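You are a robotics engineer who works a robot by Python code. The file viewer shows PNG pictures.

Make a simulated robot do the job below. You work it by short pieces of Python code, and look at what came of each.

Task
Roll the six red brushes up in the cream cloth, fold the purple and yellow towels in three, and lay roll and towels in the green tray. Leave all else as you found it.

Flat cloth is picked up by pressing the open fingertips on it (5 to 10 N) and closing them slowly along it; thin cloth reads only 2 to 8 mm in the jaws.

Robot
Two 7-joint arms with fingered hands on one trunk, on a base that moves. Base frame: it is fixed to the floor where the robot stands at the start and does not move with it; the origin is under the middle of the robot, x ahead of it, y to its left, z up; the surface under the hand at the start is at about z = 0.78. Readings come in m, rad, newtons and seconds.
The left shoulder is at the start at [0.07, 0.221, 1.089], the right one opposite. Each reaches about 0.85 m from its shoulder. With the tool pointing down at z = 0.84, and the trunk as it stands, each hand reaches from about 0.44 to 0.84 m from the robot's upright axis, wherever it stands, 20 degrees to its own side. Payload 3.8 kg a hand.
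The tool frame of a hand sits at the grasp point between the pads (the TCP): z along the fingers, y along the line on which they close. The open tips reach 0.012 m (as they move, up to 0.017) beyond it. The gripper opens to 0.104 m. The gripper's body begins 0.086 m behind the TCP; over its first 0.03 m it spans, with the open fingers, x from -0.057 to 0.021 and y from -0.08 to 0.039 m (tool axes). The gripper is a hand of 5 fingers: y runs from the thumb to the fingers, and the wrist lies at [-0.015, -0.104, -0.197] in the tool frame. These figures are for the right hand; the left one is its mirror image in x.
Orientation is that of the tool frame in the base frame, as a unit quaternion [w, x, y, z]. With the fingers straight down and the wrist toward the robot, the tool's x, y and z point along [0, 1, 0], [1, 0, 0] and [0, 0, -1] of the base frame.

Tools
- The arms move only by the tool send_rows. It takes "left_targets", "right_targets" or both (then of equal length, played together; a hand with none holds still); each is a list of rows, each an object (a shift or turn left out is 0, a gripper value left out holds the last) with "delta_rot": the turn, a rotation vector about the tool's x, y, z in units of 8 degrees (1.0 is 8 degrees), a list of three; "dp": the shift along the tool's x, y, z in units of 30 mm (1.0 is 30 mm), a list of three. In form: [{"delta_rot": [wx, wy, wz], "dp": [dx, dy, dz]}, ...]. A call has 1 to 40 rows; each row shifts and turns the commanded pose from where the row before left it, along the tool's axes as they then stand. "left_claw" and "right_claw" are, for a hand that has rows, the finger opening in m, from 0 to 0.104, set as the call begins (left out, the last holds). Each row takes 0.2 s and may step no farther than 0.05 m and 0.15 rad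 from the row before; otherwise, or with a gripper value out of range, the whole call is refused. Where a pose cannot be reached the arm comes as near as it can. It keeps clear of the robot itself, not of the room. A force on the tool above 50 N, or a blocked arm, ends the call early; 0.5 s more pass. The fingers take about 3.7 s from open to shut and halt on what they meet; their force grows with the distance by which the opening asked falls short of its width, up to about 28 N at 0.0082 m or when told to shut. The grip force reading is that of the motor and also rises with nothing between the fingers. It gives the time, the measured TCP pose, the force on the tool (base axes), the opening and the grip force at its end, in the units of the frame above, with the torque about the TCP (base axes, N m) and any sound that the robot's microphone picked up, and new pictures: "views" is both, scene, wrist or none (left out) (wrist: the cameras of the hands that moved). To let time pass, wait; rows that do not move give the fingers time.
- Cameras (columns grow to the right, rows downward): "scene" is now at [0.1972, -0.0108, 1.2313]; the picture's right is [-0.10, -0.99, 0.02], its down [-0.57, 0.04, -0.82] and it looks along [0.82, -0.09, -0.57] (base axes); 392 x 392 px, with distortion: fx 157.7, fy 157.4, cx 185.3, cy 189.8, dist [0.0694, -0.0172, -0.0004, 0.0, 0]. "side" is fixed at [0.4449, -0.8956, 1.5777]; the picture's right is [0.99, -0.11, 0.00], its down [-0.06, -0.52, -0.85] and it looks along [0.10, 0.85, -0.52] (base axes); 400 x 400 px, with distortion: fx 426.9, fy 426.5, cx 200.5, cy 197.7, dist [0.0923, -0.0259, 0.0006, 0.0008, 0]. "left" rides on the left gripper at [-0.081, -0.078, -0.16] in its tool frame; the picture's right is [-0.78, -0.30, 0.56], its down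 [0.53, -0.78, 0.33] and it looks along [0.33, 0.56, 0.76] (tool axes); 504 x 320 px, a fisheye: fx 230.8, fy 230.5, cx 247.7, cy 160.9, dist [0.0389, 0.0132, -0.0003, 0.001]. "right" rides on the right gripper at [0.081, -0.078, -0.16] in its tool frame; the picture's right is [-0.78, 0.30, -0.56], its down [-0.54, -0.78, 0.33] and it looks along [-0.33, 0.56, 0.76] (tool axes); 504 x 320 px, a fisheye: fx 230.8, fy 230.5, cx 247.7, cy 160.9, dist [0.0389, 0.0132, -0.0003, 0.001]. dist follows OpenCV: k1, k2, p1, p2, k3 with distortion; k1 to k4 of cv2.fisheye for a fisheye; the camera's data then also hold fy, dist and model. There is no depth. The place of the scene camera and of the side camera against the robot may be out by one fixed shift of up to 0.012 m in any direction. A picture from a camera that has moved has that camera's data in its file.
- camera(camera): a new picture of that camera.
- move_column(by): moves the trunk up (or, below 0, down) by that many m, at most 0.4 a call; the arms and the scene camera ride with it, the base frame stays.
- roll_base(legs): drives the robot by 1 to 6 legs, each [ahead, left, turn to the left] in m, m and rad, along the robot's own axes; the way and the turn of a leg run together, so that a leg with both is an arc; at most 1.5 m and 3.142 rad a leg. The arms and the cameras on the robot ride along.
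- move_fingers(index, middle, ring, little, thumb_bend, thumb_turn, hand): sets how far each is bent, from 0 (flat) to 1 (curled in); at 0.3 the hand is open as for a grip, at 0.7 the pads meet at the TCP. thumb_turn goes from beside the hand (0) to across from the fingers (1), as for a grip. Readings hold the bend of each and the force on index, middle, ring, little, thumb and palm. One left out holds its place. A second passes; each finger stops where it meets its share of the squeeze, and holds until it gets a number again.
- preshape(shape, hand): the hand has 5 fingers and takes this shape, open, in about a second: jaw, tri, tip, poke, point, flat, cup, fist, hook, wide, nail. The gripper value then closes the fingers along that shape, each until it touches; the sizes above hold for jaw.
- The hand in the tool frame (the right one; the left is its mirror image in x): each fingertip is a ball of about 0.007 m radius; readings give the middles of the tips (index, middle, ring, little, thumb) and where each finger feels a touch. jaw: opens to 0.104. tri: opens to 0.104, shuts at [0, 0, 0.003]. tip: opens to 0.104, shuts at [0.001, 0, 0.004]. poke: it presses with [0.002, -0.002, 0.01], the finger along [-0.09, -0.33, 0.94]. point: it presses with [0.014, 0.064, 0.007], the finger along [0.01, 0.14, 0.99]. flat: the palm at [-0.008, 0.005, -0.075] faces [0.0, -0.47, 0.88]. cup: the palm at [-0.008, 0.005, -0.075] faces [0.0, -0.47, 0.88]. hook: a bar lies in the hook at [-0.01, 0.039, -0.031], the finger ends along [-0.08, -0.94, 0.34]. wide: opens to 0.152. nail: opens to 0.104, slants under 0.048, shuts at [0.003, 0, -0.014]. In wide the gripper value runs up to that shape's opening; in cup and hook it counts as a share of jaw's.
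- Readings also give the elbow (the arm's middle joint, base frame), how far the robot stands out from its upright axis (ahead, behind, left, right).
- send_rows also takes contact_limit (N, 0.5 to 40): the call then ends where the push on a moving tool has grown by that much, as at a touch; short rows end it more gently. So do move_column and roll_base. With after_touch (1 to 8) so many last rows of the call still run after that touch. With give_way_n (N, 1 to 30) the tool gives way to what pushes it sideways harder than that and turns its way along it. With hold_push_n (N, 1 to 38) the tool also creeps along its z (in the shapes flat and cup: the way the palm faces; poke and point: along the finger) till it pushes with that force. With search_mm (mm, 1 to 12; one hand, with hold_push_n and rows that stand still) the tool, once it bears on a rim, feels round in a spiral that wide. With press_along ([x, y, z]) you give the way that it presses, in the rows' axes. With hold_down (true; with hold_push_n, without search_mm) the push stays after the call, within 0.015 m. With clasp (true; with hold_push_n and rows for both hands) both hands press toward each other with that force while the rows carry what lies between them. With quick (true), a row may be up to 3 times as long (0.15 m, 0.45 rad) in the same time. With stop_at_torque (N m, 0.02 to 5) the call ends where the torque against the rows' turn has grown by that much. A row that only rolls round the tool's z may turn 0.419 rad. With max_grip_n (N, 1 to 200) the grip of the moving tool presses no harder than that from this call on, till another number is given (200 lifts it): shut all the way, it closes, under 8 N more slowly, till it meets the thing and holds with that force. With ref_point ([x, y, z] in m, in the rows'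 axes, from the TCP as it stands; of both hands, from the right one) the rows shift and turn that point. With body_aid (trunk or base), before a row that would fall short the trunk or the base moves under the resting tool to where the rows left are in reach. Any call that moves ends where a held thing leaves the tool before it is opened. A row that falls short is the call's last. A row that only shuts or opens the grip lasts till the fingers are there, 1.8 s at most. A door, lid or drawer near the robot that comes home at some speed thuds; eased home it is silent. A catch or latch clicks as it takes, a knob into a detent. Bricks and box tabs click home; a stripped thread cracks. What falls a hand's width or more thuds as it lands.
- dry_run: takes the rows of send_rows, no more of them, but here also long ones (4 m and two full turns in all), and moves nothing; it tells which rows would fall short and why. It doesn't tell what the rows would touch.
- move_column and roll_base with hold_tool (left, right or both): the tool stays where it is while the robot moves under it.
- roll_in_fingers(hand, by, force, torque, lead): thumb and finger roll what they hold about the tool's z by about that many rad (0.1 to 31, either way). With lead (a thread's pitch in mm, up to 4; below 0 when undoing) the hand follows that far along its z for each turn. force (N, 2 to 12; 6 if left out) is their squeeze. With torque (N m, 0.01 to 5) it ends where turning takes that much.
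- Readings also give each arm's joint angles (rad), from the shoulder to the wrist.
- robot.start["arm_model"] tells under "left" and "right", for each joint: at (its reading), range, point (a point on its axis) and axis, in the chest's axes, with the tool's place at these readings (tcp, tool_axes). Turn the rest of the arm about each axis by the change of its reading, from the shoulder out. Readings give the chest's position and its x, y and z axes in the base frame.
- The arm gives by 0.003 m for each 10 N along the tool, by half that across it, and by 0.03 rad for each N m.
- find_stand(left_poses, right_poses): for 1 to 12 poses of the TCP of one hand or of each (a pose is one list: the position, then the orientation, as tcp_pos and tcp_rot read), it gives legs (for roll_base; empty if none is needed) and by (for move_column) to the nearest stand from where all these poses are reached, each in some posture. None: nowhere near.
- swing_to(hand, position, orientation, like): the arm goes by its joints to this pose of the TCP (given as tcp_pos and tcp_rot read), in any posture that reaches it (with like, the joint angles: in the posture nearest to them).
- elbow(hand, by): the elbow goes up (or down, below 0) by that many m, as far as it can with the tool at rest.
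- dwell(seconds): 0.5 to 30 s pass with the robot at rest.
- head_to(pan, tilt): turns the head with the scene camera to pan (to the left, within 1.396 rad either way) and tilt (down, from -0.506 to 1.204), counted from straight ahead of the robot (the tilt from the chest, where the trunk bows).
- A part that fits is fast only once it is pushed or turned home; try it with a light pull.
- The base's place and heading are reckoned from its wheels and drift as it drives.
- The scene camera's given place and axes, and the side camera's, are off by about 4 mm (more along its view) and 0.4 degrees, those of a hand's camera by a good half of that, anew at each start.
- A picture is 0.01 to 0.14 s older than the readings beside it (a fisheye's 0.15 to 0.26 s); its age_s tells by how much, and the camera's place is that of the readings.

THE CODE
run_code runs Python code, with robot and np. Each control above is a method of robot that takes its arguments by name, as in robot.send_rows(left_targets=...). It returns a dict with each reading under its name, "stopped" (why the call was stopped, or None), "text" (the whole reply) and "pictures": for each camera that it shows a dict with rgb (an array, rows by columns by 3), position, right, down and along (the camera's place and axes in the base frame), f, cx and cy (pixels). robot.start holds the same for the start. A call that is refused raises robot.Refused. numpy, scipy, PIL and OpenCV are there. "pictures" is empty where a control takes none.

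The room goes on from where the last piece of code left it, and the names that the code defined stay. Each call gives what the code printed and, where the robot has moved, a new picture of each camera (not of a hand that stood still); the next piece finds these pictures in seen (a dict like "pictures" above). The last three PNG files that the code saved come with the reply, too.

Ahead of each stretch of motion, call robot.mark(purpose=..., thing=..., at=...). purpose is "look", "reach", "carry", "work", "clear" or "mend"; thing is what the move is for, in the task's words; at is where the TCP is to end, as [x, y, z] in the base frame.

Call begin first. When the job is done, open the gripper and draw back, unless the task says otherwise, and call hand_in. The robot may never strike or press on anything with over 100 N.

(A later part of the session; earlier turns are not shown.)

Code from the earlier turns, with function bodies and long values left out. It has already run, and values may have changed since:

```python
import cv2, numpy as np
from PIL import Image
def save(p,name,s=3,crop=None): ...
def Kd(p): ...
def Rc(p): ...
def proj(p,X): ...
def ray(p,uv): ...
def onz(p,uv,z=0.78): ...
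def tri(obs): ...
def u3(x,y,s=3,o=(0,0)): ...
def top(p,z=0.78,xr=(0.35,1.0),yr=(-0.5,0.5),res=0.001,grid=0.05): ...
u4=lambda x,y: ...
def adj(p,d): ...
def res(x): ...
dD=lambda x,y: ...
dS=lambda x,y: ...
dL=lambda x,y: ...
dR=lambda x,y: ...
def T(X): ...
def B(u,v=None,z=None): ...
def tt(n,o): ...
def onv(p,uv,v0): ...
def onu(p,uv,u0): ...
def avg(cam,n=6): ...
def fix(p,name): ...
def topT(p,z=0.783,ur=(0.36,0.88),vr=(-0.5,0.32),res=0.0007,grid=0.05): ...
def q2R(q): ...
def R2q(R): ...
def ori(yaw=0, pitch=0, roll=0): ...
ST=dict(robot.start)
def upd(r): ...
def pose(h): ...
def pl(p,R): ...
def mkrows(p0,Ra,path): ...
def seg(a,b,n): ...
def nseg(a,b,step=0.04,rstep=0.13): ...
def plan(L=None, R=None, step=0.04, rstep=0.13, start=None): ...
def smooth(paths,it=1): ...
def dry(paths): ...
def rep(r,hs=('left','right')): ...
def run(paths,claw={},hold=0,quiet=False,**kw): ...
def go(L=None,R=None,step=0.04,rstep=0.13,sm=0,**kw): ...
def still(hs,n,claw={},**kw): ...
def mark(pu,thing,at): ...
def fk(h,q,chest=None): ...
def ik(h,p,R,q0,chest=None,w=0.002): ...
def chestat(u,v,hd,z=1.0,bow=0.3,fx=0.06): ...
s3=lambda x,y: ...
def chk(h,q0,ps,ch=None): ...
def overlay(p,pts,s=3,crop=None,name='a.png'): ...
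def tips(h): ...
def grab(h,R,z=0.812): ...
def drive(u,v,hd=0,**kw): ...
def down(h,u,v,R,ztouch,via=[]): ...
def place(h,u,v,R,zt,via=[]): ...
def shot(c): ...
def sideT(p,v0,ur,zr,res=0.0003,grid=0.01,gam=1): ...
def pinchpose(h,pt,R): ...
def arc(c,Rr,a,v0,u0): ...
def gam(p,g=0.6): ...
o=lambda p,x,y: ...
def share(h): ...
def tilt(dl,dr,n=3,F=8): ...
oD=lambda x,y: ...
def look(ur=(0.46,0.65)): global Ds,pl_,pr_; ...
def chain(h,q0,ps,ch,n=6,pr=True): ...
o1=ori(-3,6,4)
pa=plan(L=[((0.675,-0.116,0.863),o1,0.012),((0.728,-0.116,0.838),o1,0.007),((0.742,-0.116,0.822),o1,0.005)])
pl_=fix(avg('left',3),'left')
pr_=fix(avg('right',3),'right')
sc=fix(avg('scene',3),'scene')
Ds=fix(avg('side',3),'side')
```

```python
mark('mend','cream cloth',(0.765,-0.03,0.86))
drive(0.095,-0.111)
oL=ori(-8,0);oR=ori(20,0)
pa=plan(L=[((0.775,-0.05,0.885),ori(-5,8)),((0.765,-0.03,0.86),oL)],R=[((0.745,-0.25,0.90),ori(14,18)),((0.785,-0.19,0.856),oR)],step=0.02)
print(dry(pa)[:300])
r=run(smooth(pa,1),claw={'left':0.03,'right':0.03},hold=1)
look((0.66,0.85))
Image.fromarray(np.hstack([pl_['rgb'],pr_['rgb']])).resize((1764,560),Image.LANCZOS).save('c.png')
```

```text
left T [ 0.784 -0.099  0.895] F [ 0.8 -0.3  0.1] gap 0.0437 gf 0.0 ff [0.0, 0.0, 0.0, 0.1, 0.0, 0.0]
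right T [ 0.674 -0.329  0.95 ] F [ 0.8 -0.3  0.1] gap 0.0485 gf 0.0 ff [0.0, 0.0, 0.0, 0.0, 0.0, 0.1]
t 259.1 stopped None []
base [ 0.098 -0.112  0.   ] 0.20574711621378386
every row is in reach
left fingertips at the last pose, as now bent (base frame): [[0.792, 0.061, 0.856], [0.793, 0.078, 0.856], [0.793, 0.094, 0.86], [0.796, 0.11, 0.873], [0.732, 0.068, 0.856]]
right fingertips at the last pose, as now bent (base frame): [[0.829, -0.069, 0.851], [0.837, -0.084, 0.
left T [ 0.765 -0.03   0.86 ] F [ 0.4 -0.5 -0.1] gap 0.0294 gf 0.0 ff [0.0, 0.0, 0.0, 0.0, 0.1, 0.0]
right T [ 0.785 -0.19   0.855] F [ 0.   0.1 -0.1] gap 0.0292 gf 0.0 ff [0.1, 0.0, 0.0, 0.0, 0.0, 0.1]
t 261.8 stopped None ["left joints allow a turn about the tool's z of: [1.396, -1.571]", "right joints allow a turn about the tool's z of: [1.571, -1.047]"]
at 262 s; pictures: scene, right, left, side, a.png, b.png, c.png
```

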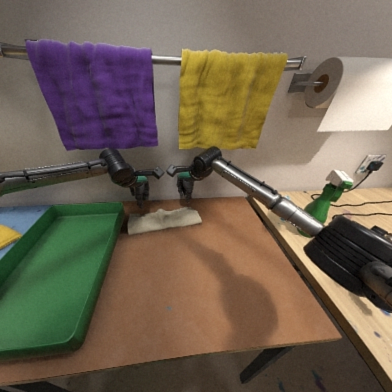

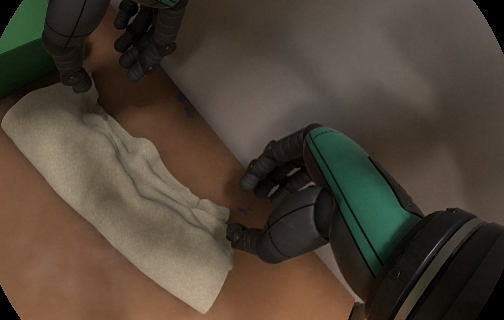

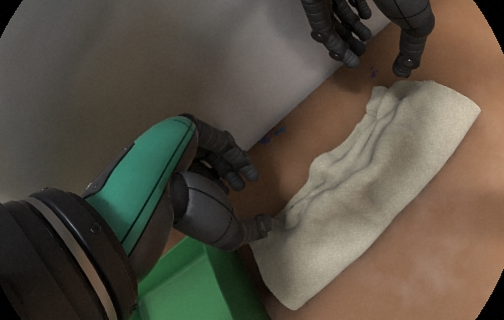

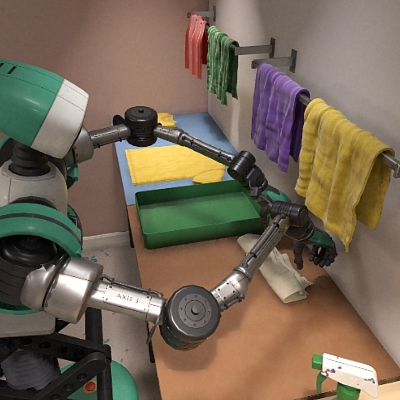

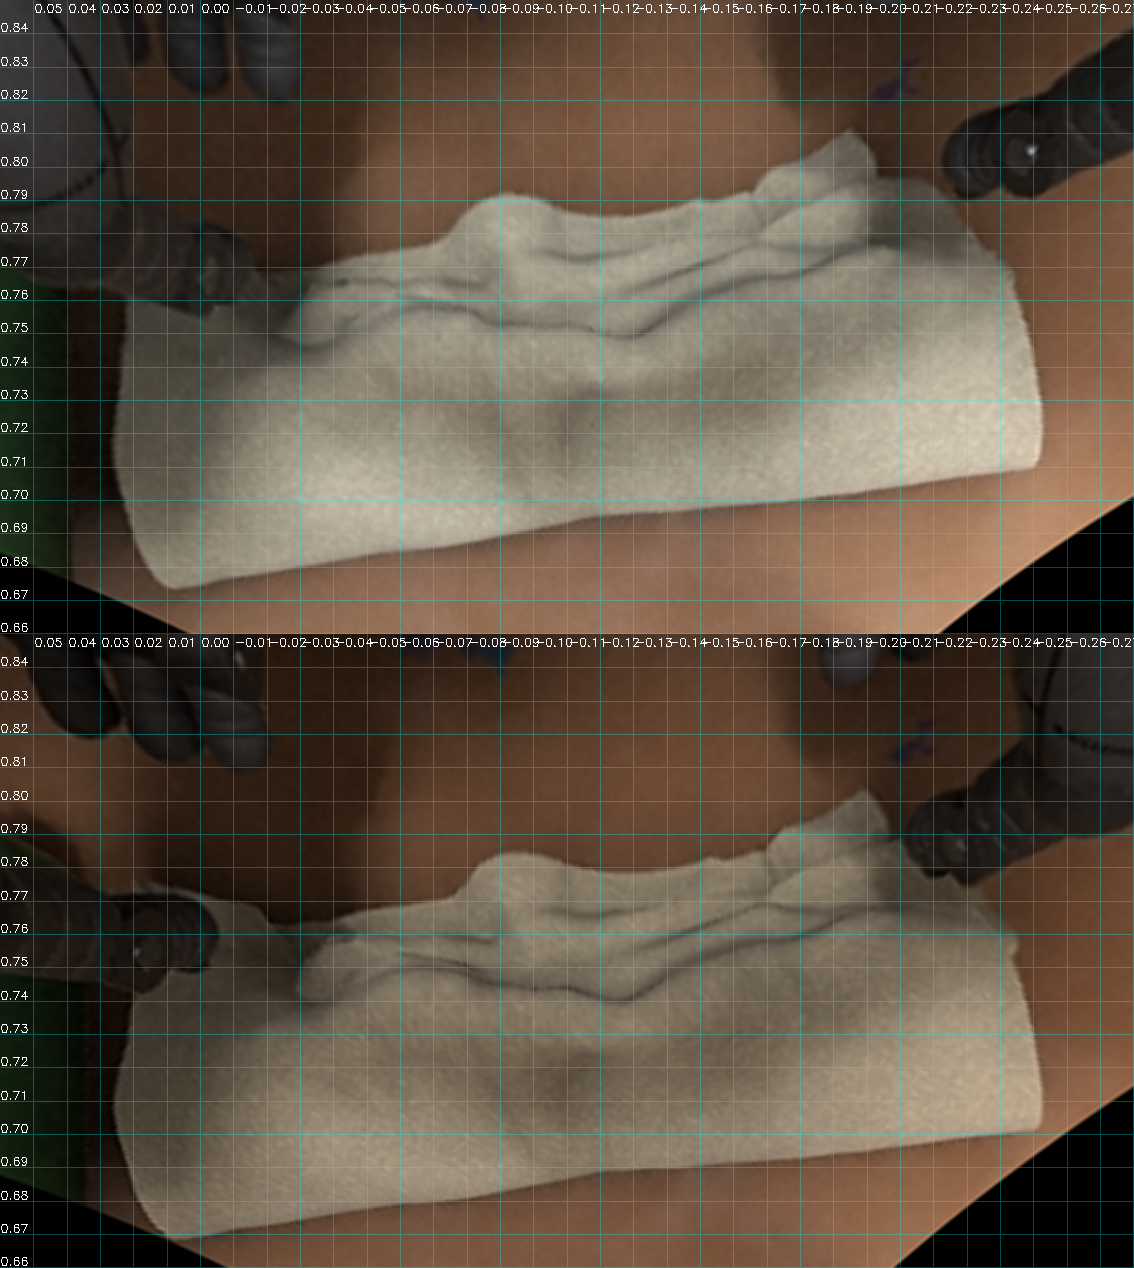

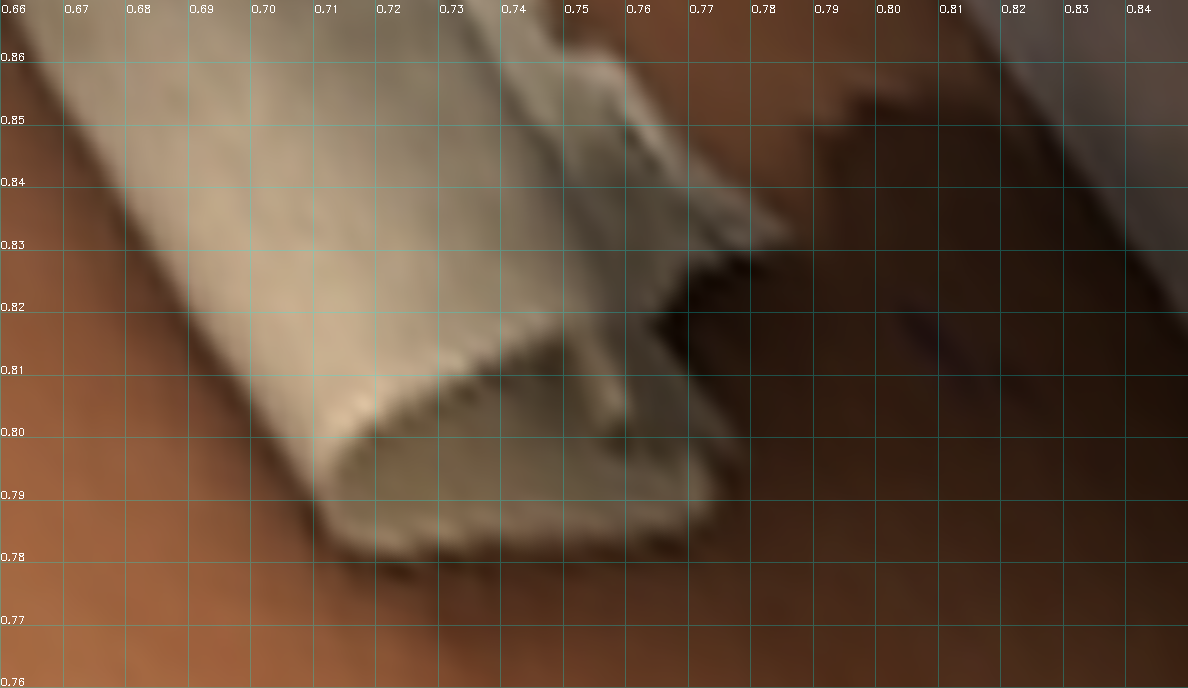

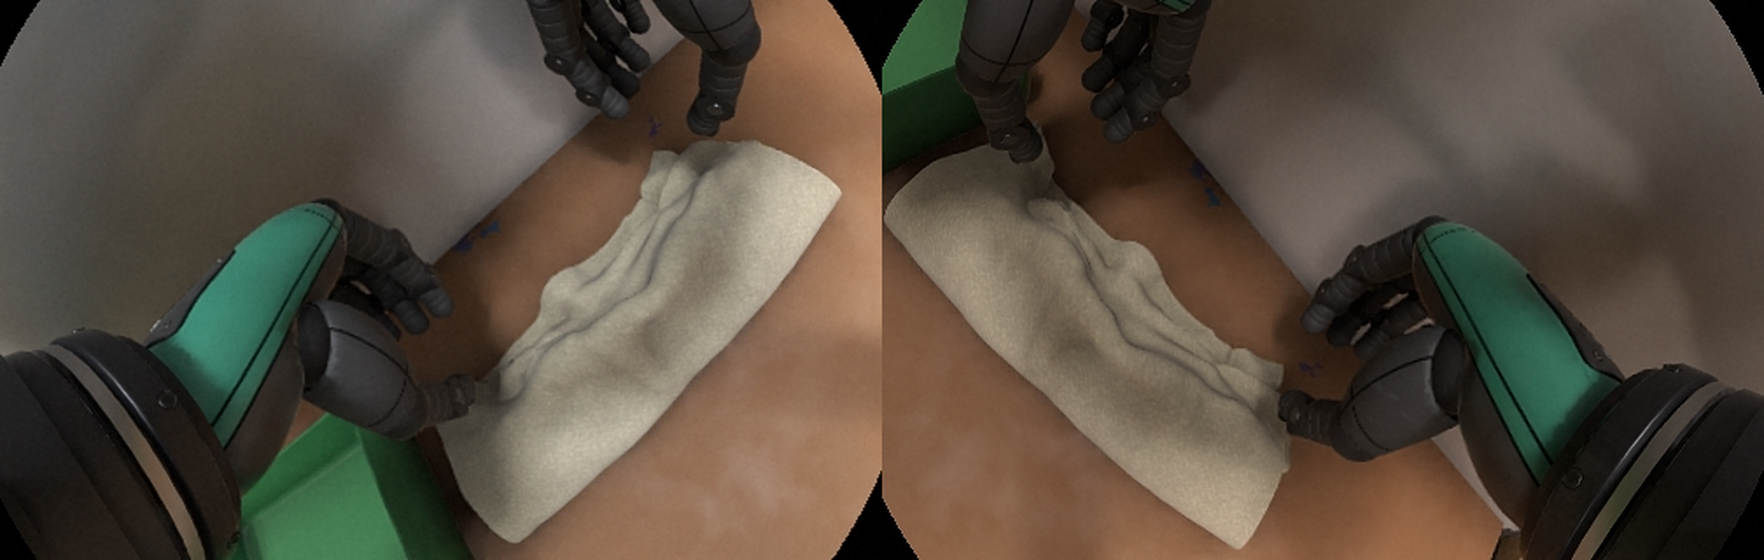

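```python
mark('mend','cream cloth',(0.766,-0.038,0.80))
oL=ori(-8,-3);oR=ori(20,-3)
r=go(L=[((0.766,-0.038,0.825),oL)],R=[((0.790,-0.188,0.821),oR)],step=0.008,claw={'left':0.02,'right':0.02},quiet=True)
r=go(L=[((0.766,-0.038,0.800),oL)],R=[((0.790,-0.188,0.796),oR)],step=0.005,contact_limit=5,hold=1)
look((0.66,0.85))
Image.fromarray(np.hstack([pl_['rgb'],pr_['rgb']])).resize((1764,560),Image.LANCZOS).save('c.png')
print(T(tips('left')),T(tips('right')))
```

```text
left T [ 0.766 -0.037  0.801] F [ 0.1 -0.1 -0.2] gap 0.0214 gf 0.0 ff [0.1, 0.0, 0.0, 0.1, 0.1, 0.0]
right T [ 0.79  -0.188  0.796] F [-0.2 -0.1 -0.1] gap 0.02 gf 0.1 ff [0.0, 0.1, 0.0, 0.0, 0.0, 0.0]
t 265.2 stopped None ["left joints allow a turn about the tool's z of: [1.222, -1.222]", "right joints allow a turn about the tool's z of: [1.396, -0.873]"]
[[ 0.782 -0.045  0.796]
 [ 0.784 -0.029  0.797]
 [ 0.788 -0.013  0.8  ]
 [ 0.793  0.002  0.812]
 [ 0.748 -0.034  0.799]] [[ 0.804 -0.176  0.792]
 [ 0.81  -0.193  0.792]
 [ 0.816 -0.207  0.795]
 [ 0.824 -0.221  0.808]
 [ 0.773 -0.195  0.794]]
at 265 s; pictures: scene, right, left, side, a.png, b.png, c.png
```

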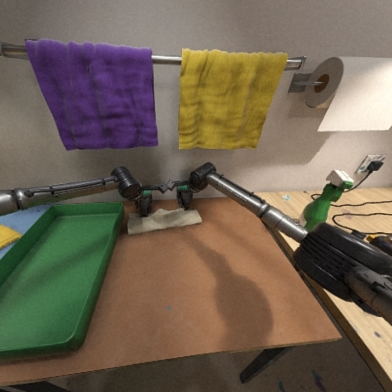

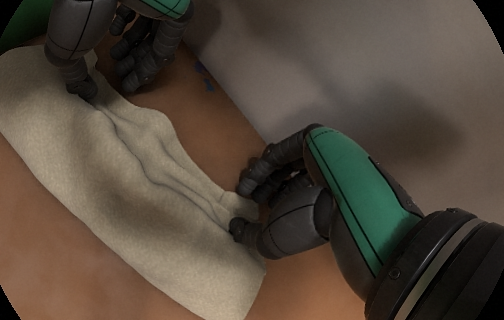

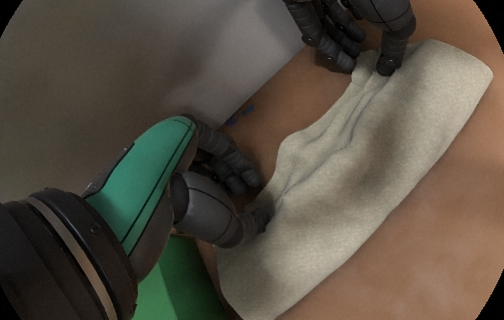

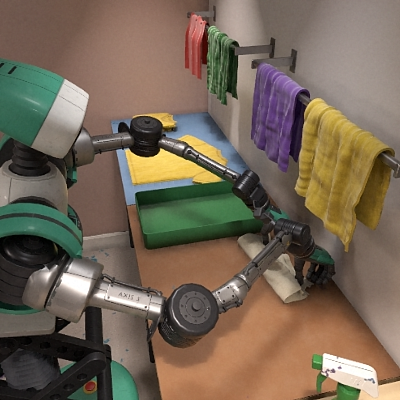

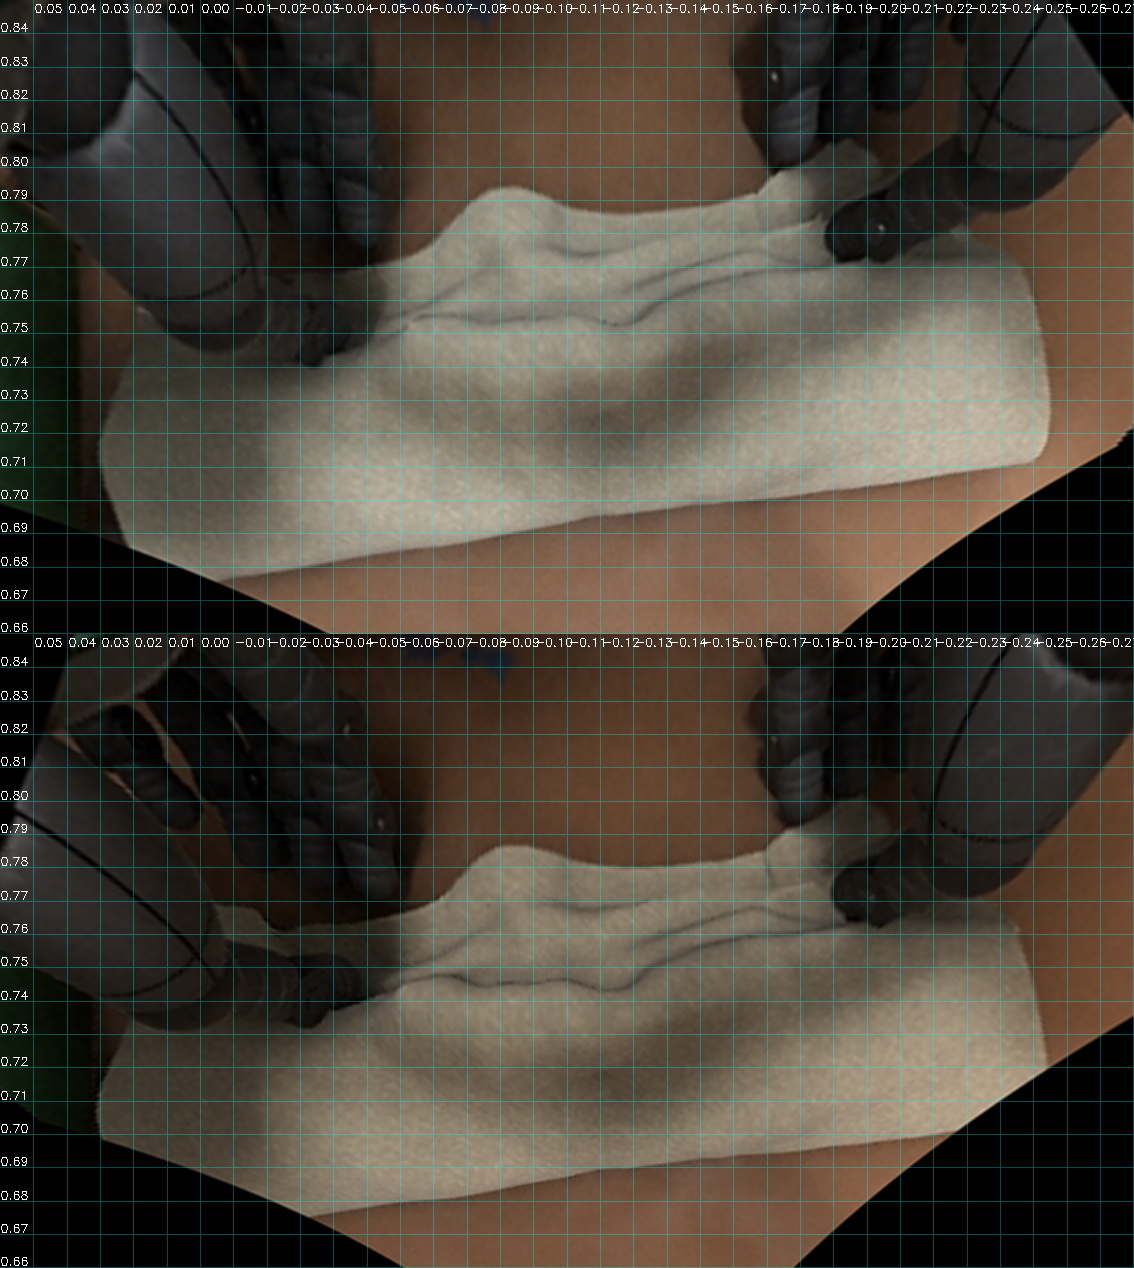

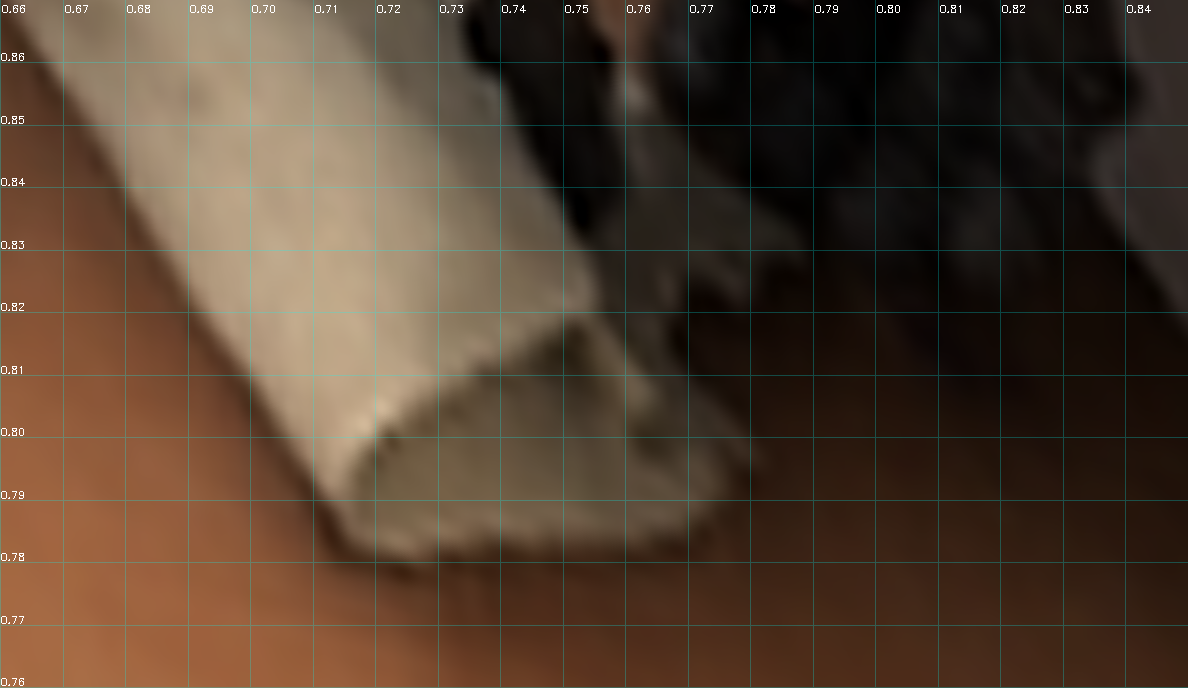

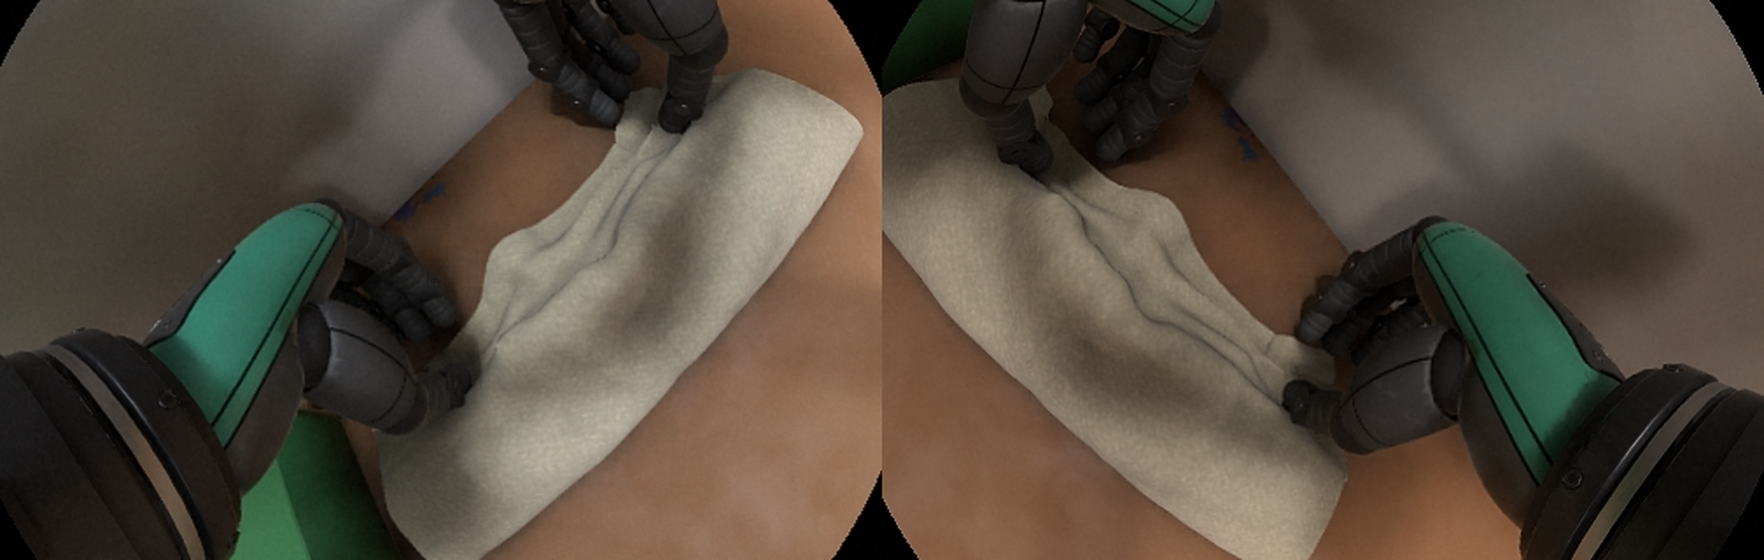

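```python
r=still(['left','right'],6,hold_push_n=3,quiet=True)
r=go(L=[((0.760,-0.038,T(pose('left')[0])[2]),oL)],R=[((0.785,-0.189,T(pose('right')[0])[2]),oR)],step=0.0015,claw={'left':0.0,'right':0.0},max_grip_n=15,hold_push_n=3,hold=5)
r=go(L=[((0.757,-0.038,0.825),oL)],R=[((0.780,-0.189,0.822),oR)],step=0.006,hold=2)
look((0.66,0.85))
Image.fromarray(np.hstack([pl_['rgb'],pr_['rgb']])).resize((1764,560),Image.LANCZOS).save('c.png')
```

```text
left T [ 0.759 -0.038  0.797] F [-0.3 -0.1  3.2] gap 0.0 gf 15.3 ff [0.1, 0.1, 0.0, 0.0, 0.0, 0.0]
right T [ 0.784 -0.189  0.795] F [0.1 0.3 2.3] gap 0.0 gf 15.3 ff [0.0, 0.1, 0.1, 0.0, 0.0, 0.1]
t 269.2 stopped None ["left joints allow a turn about the tool's z of: [1.222, -1.396]", "right joints allow a turn about the tool's z of: [1.396, -0.873]"]
left T [ 0.758 -0.038  0.824] F [ 0.6 -0.3 -0.2] gap 0.0 gf 3.0 ff [0.0, 0.0, 0.0, 0.0, 0.0, 0.1]
right T [ 0.781 -0.189  0.821] F [-0.1 -0.1 -0.2] gap 0.0 gf 3.3 ff [0.1, 0.1, 0.0, 0.1, 0.0, 0.1]
t 271.0 stopped None ["left joints allow a turn about the tool's z of: [1.396, -1.396]", "right joints allow a turn about the tool's z of: [1.396, -0.873]"]
at 273 s; pictures: scene, right, left, side, a.png, b.png, c.png
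```

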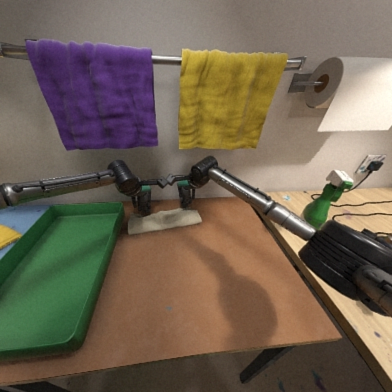

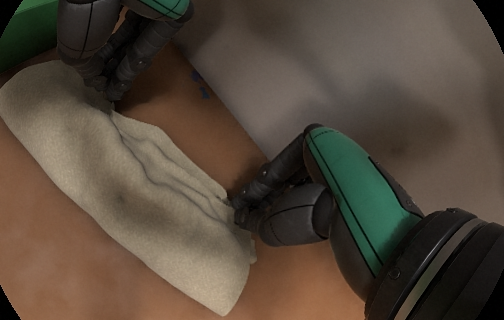

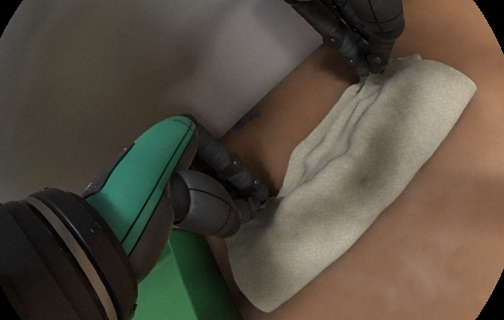

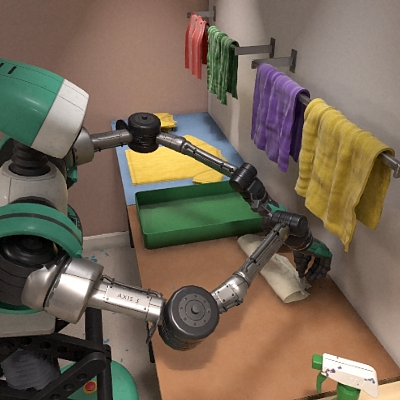

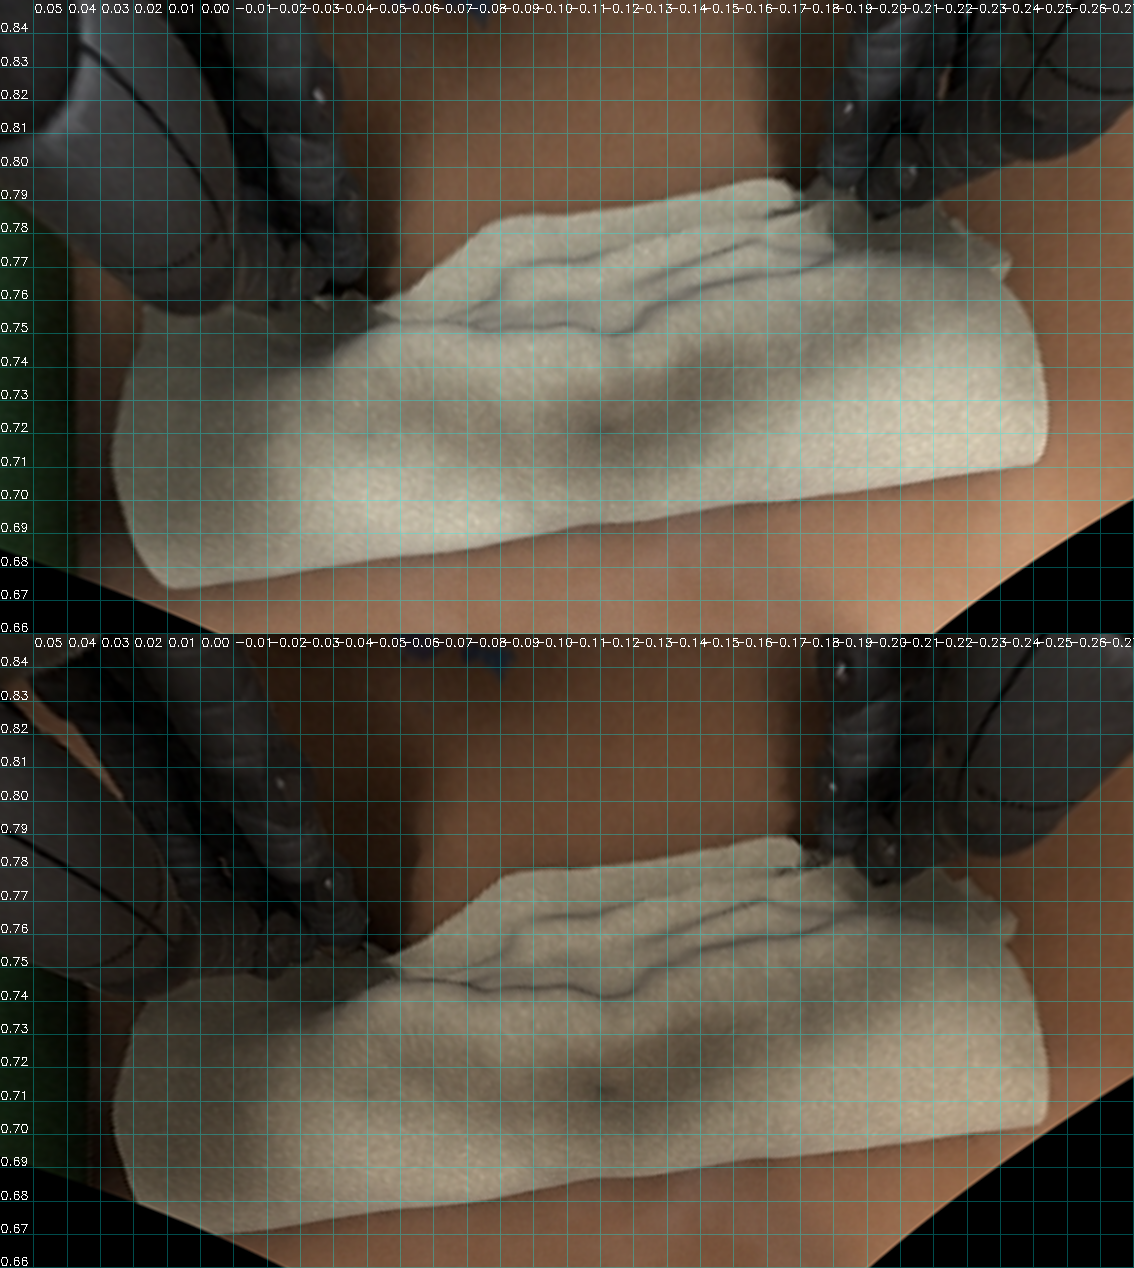

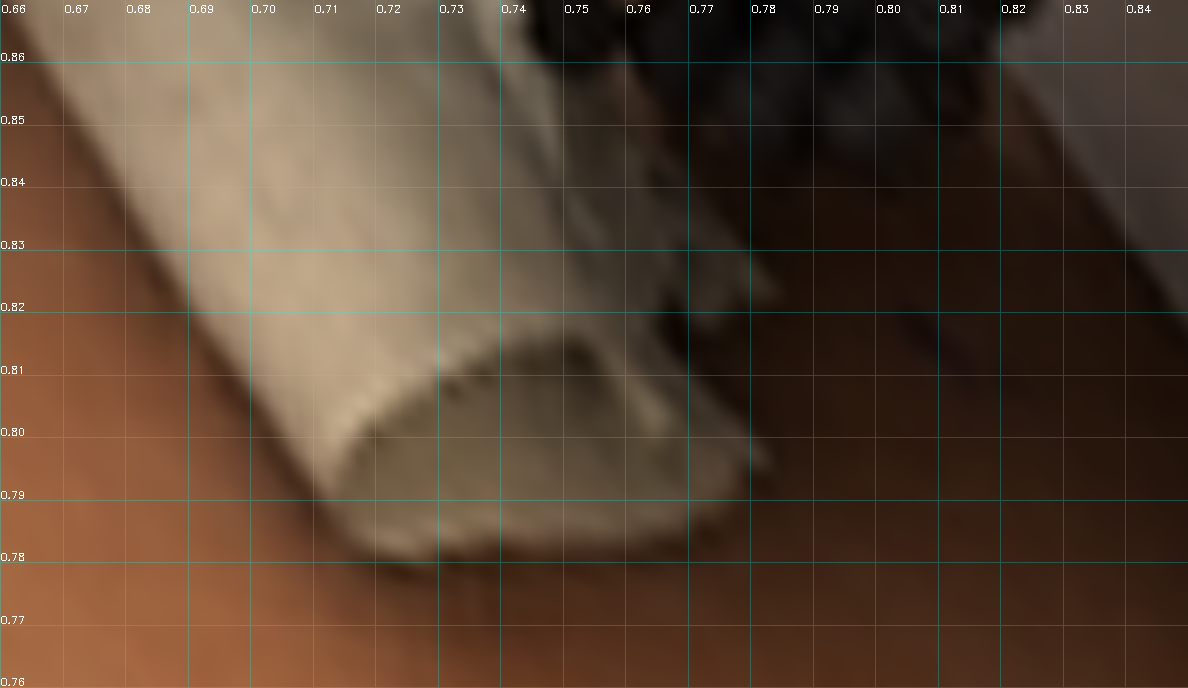

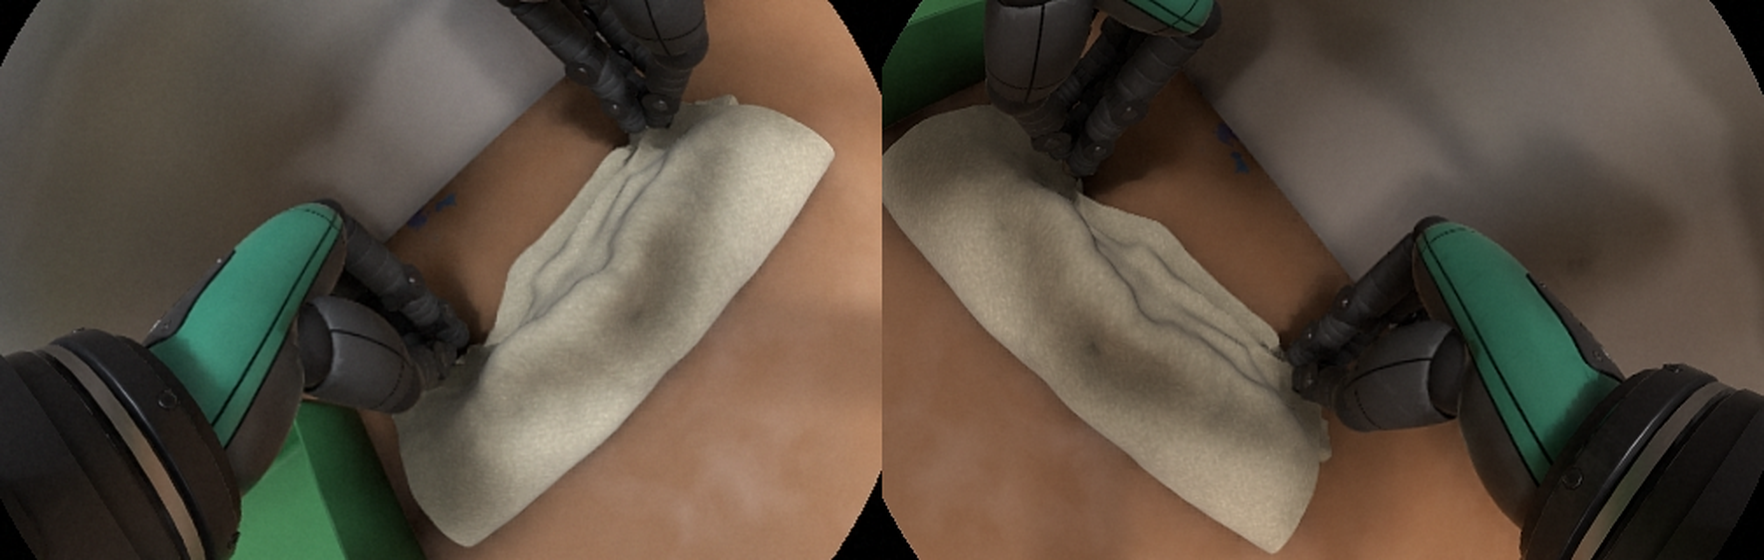

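```python
r=go(L=[((0.750,-0.038,0.845),oL)],R=[((0.772,-0.189,0.842),oR)],step=0.007,hold=2)
look((0.66,0.85))
Image.fromarray(np.hstack([gam(pl_,0.8)['rgb'][30:320,200:504],gam(pr_,0.8)['rgb'][30:320,0:304]])).resize((1824,870),Image.LANCZOS).save('c.png')
```

```text
left T [ 0.75  -0.038  0.844] F [ 0.5 -0.4 -0.1] gap 0.0 gf 2.7 ff [0.1, 0.1, 0.0, 0.0, 0.0, 0.1]
right T [ 0.771 -0.189  0.842] F [-0.2 -0.1 -0.4] gap 0.0 gf 2.7 ff [0.0, 0.1, 0.0, 0.0, 0.1, 0.0]
t 275.9 stopped None ["left joints allow a turn about the tool's z of: [1.396, -1.571]", "right joints allow a turn about the tool's z of: [1.571, -1.047]"]
at 278 s; pictures: scene, right, left, side, a.png, b.png, c.png
```

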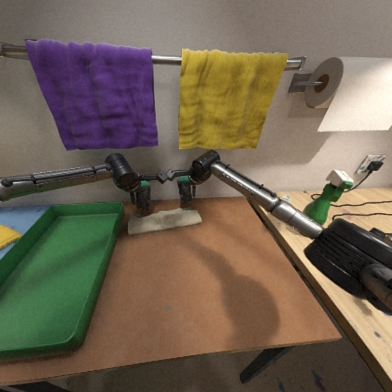

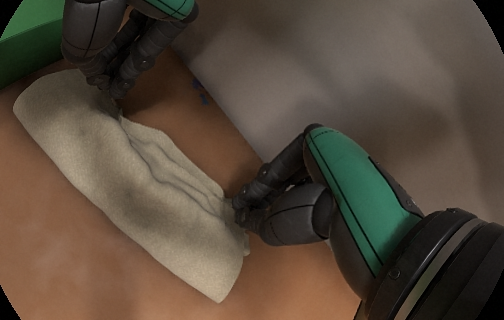

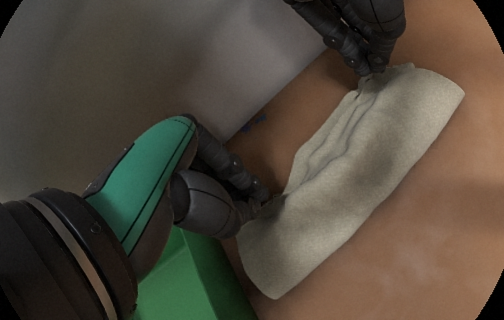

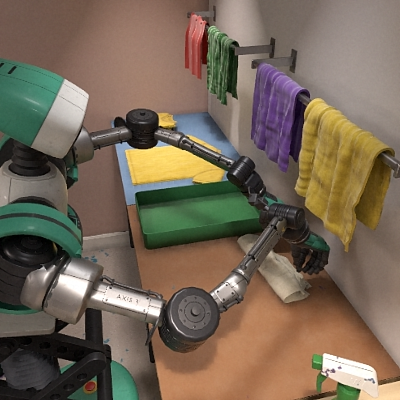

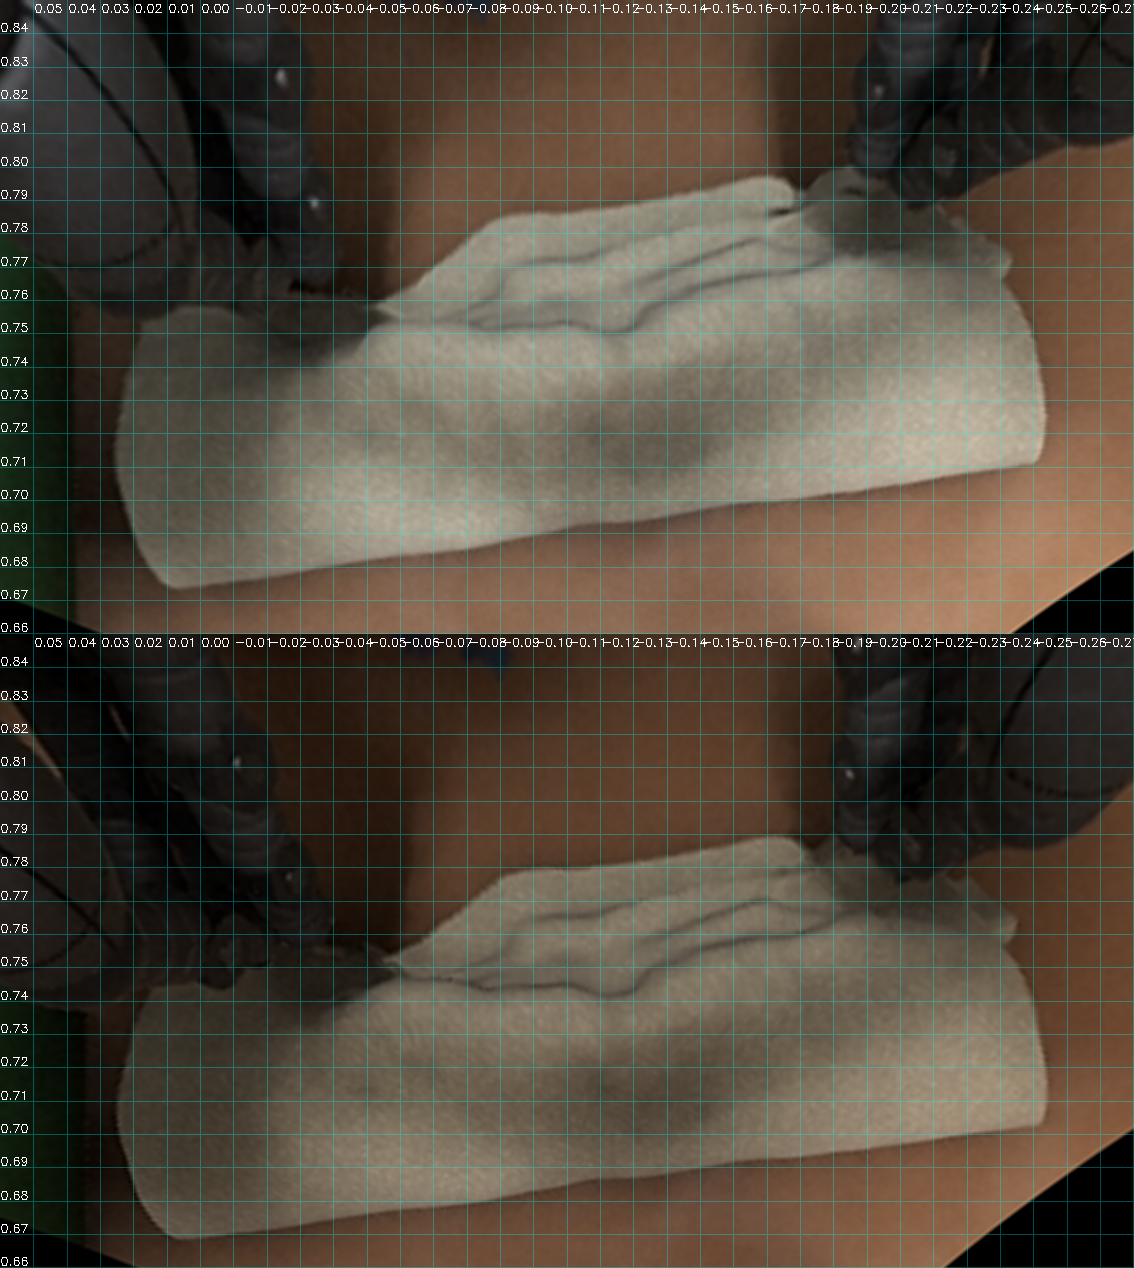

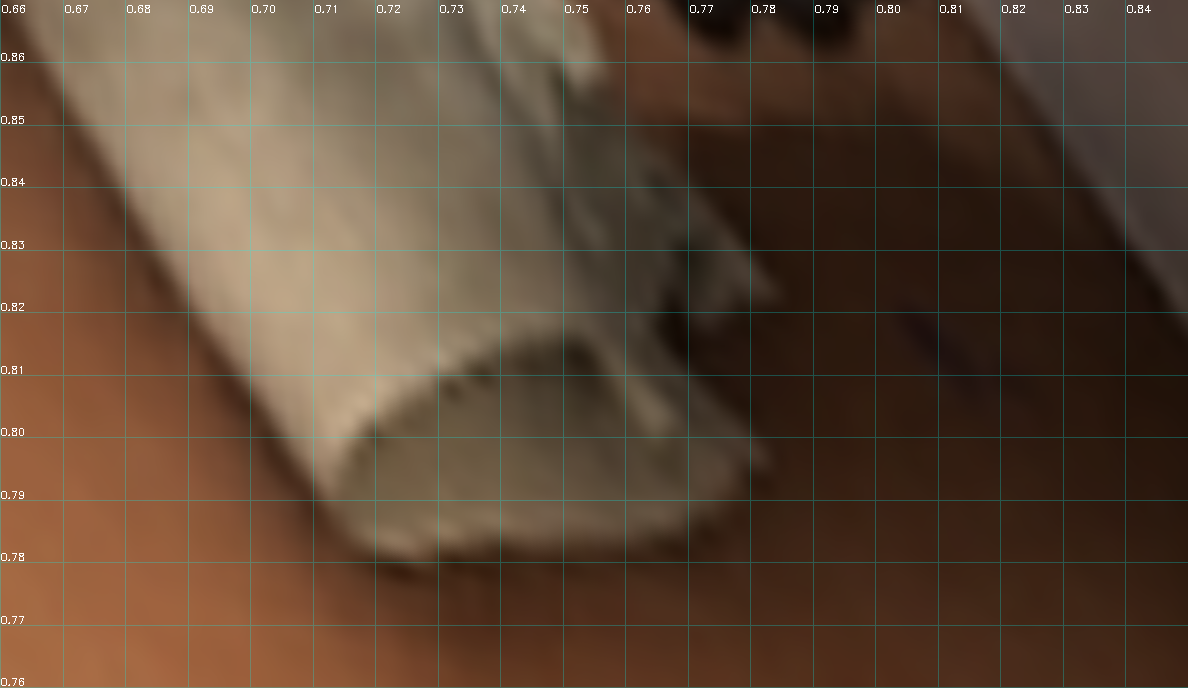

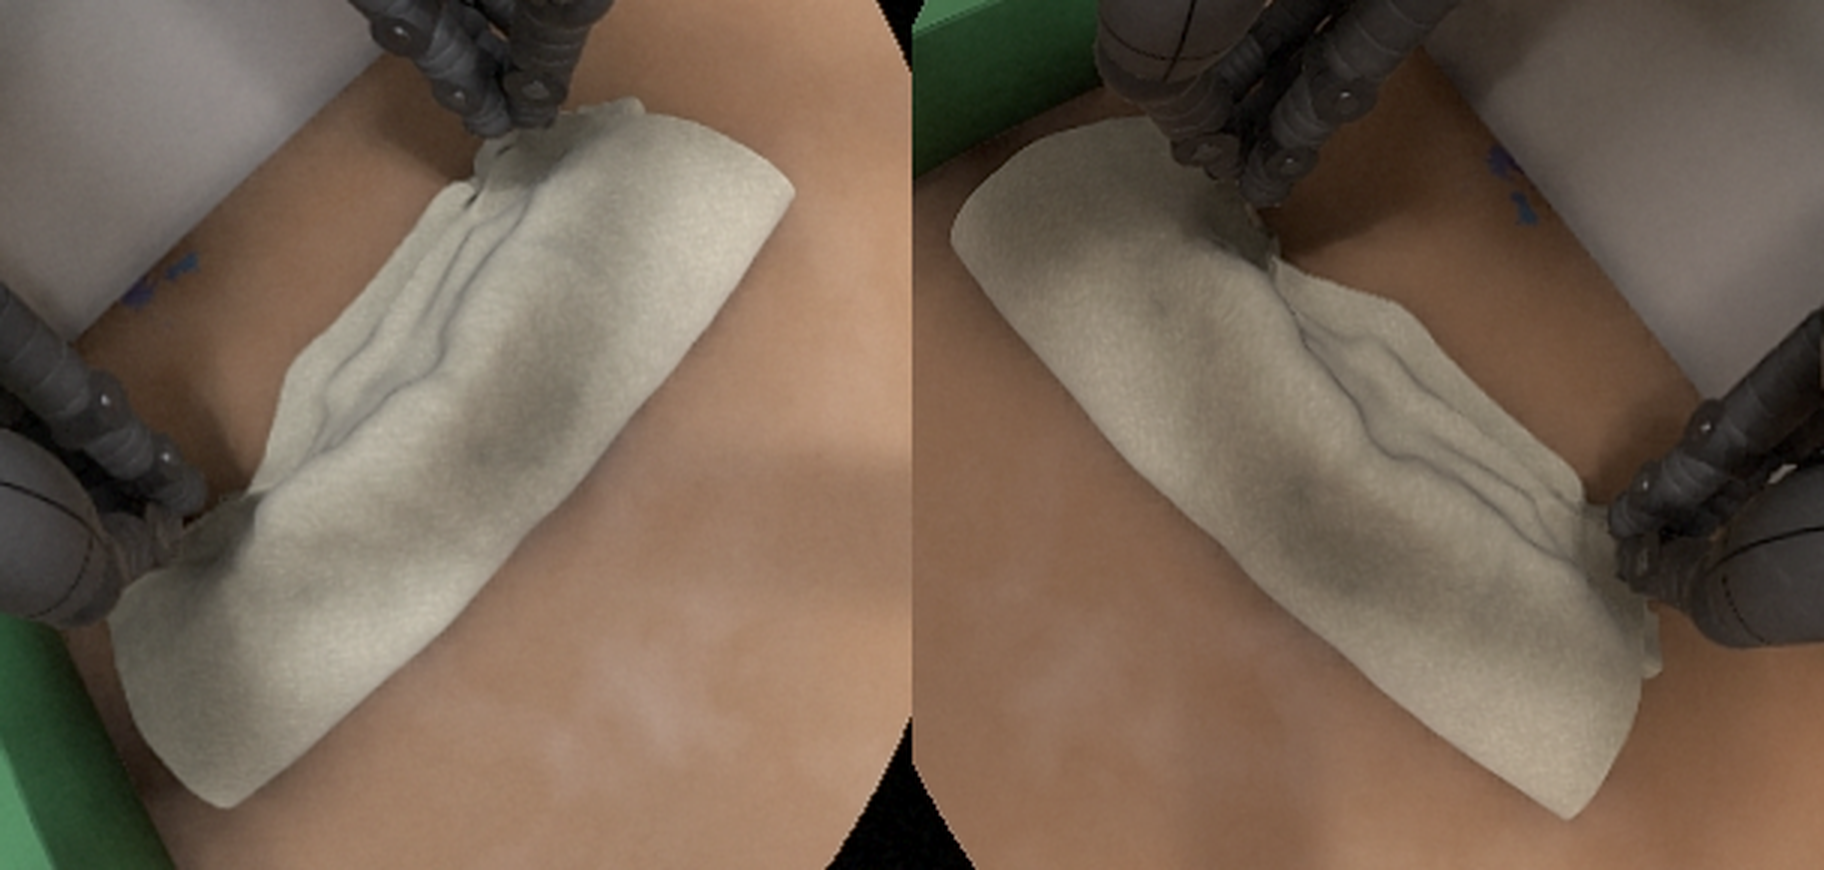

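```python
mark('reach','roll of brushes',(0.71,-0.093,0.80))
oF=ori(7.5,28)
pa=plan(L=[((0.72,0.0,0.90),ori(-8,10)),((0.66,0.10,0.96),ori(-15,25))],R=[((0.755,-0.17,0.862),ori(15,8)),((0.705,-0.095,0.865),oF)],step=0.02)
r=run(smooth(pa,1),claw={'left':0.04,'right':0.06})
r=upd(robot.preshape(shape='flat',hand='right'));rep(r,['right'])
print(np.array(ST['right_fingertips']));print(T(tips('right')))
pl_=shot('left');pr_=shot('right');Ds=fix(avg('side',3),'side')
save(Ds,'b.png',5,(170,180,350,340))
```

```text
left T [0.659 0.099 0.961] F [ 0.6 -0.4 -0.3] gap 0.0393 gf 0.0 ff [0.0, 0.0, 0.0, 0.0, 0.0, 0.0]
right T [ 0.705 -0.096  0.865] F [ 0.5 -0.4  0.1] gap 0.0591 gf 0.0 ff [0.1, 0.0, 0.0, 0.0, 0.1, 0.1]
t 280.4 stopped None ["left joints allow a turn about the tool's z of: [0.349, -2.269]", "right joints allow a turn about the tool's z of: [1.571, -3.84]"]
right T [ 0.705 -0.095  0.865] F [ 0.2 -0.2  0.2] gap 0.0959 gf 0.1 ff [0.1, 0.0, 0.0, 0.0, 0.0, 0.0]
t 281.3 stopped None []
[[ 0.011  0.094 -0.022]
 [-0.011  0.099 -0.013]
 [-0.033  0.095 -0.021]
 [-0.054  0.073 -0.035]
 [ 0.046  0.054 -0.047]]
[[ 0.776 -0.075  0.928]
 [ 0.787 -0.096  0.922]
 [ 0.783 -0.118  0.927]
 [ 0.76  -0.142  0.929]
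 [ 0.725 -0.046  0.931]]
at 281 s; pictures: scene, right, left, side, b.png
```

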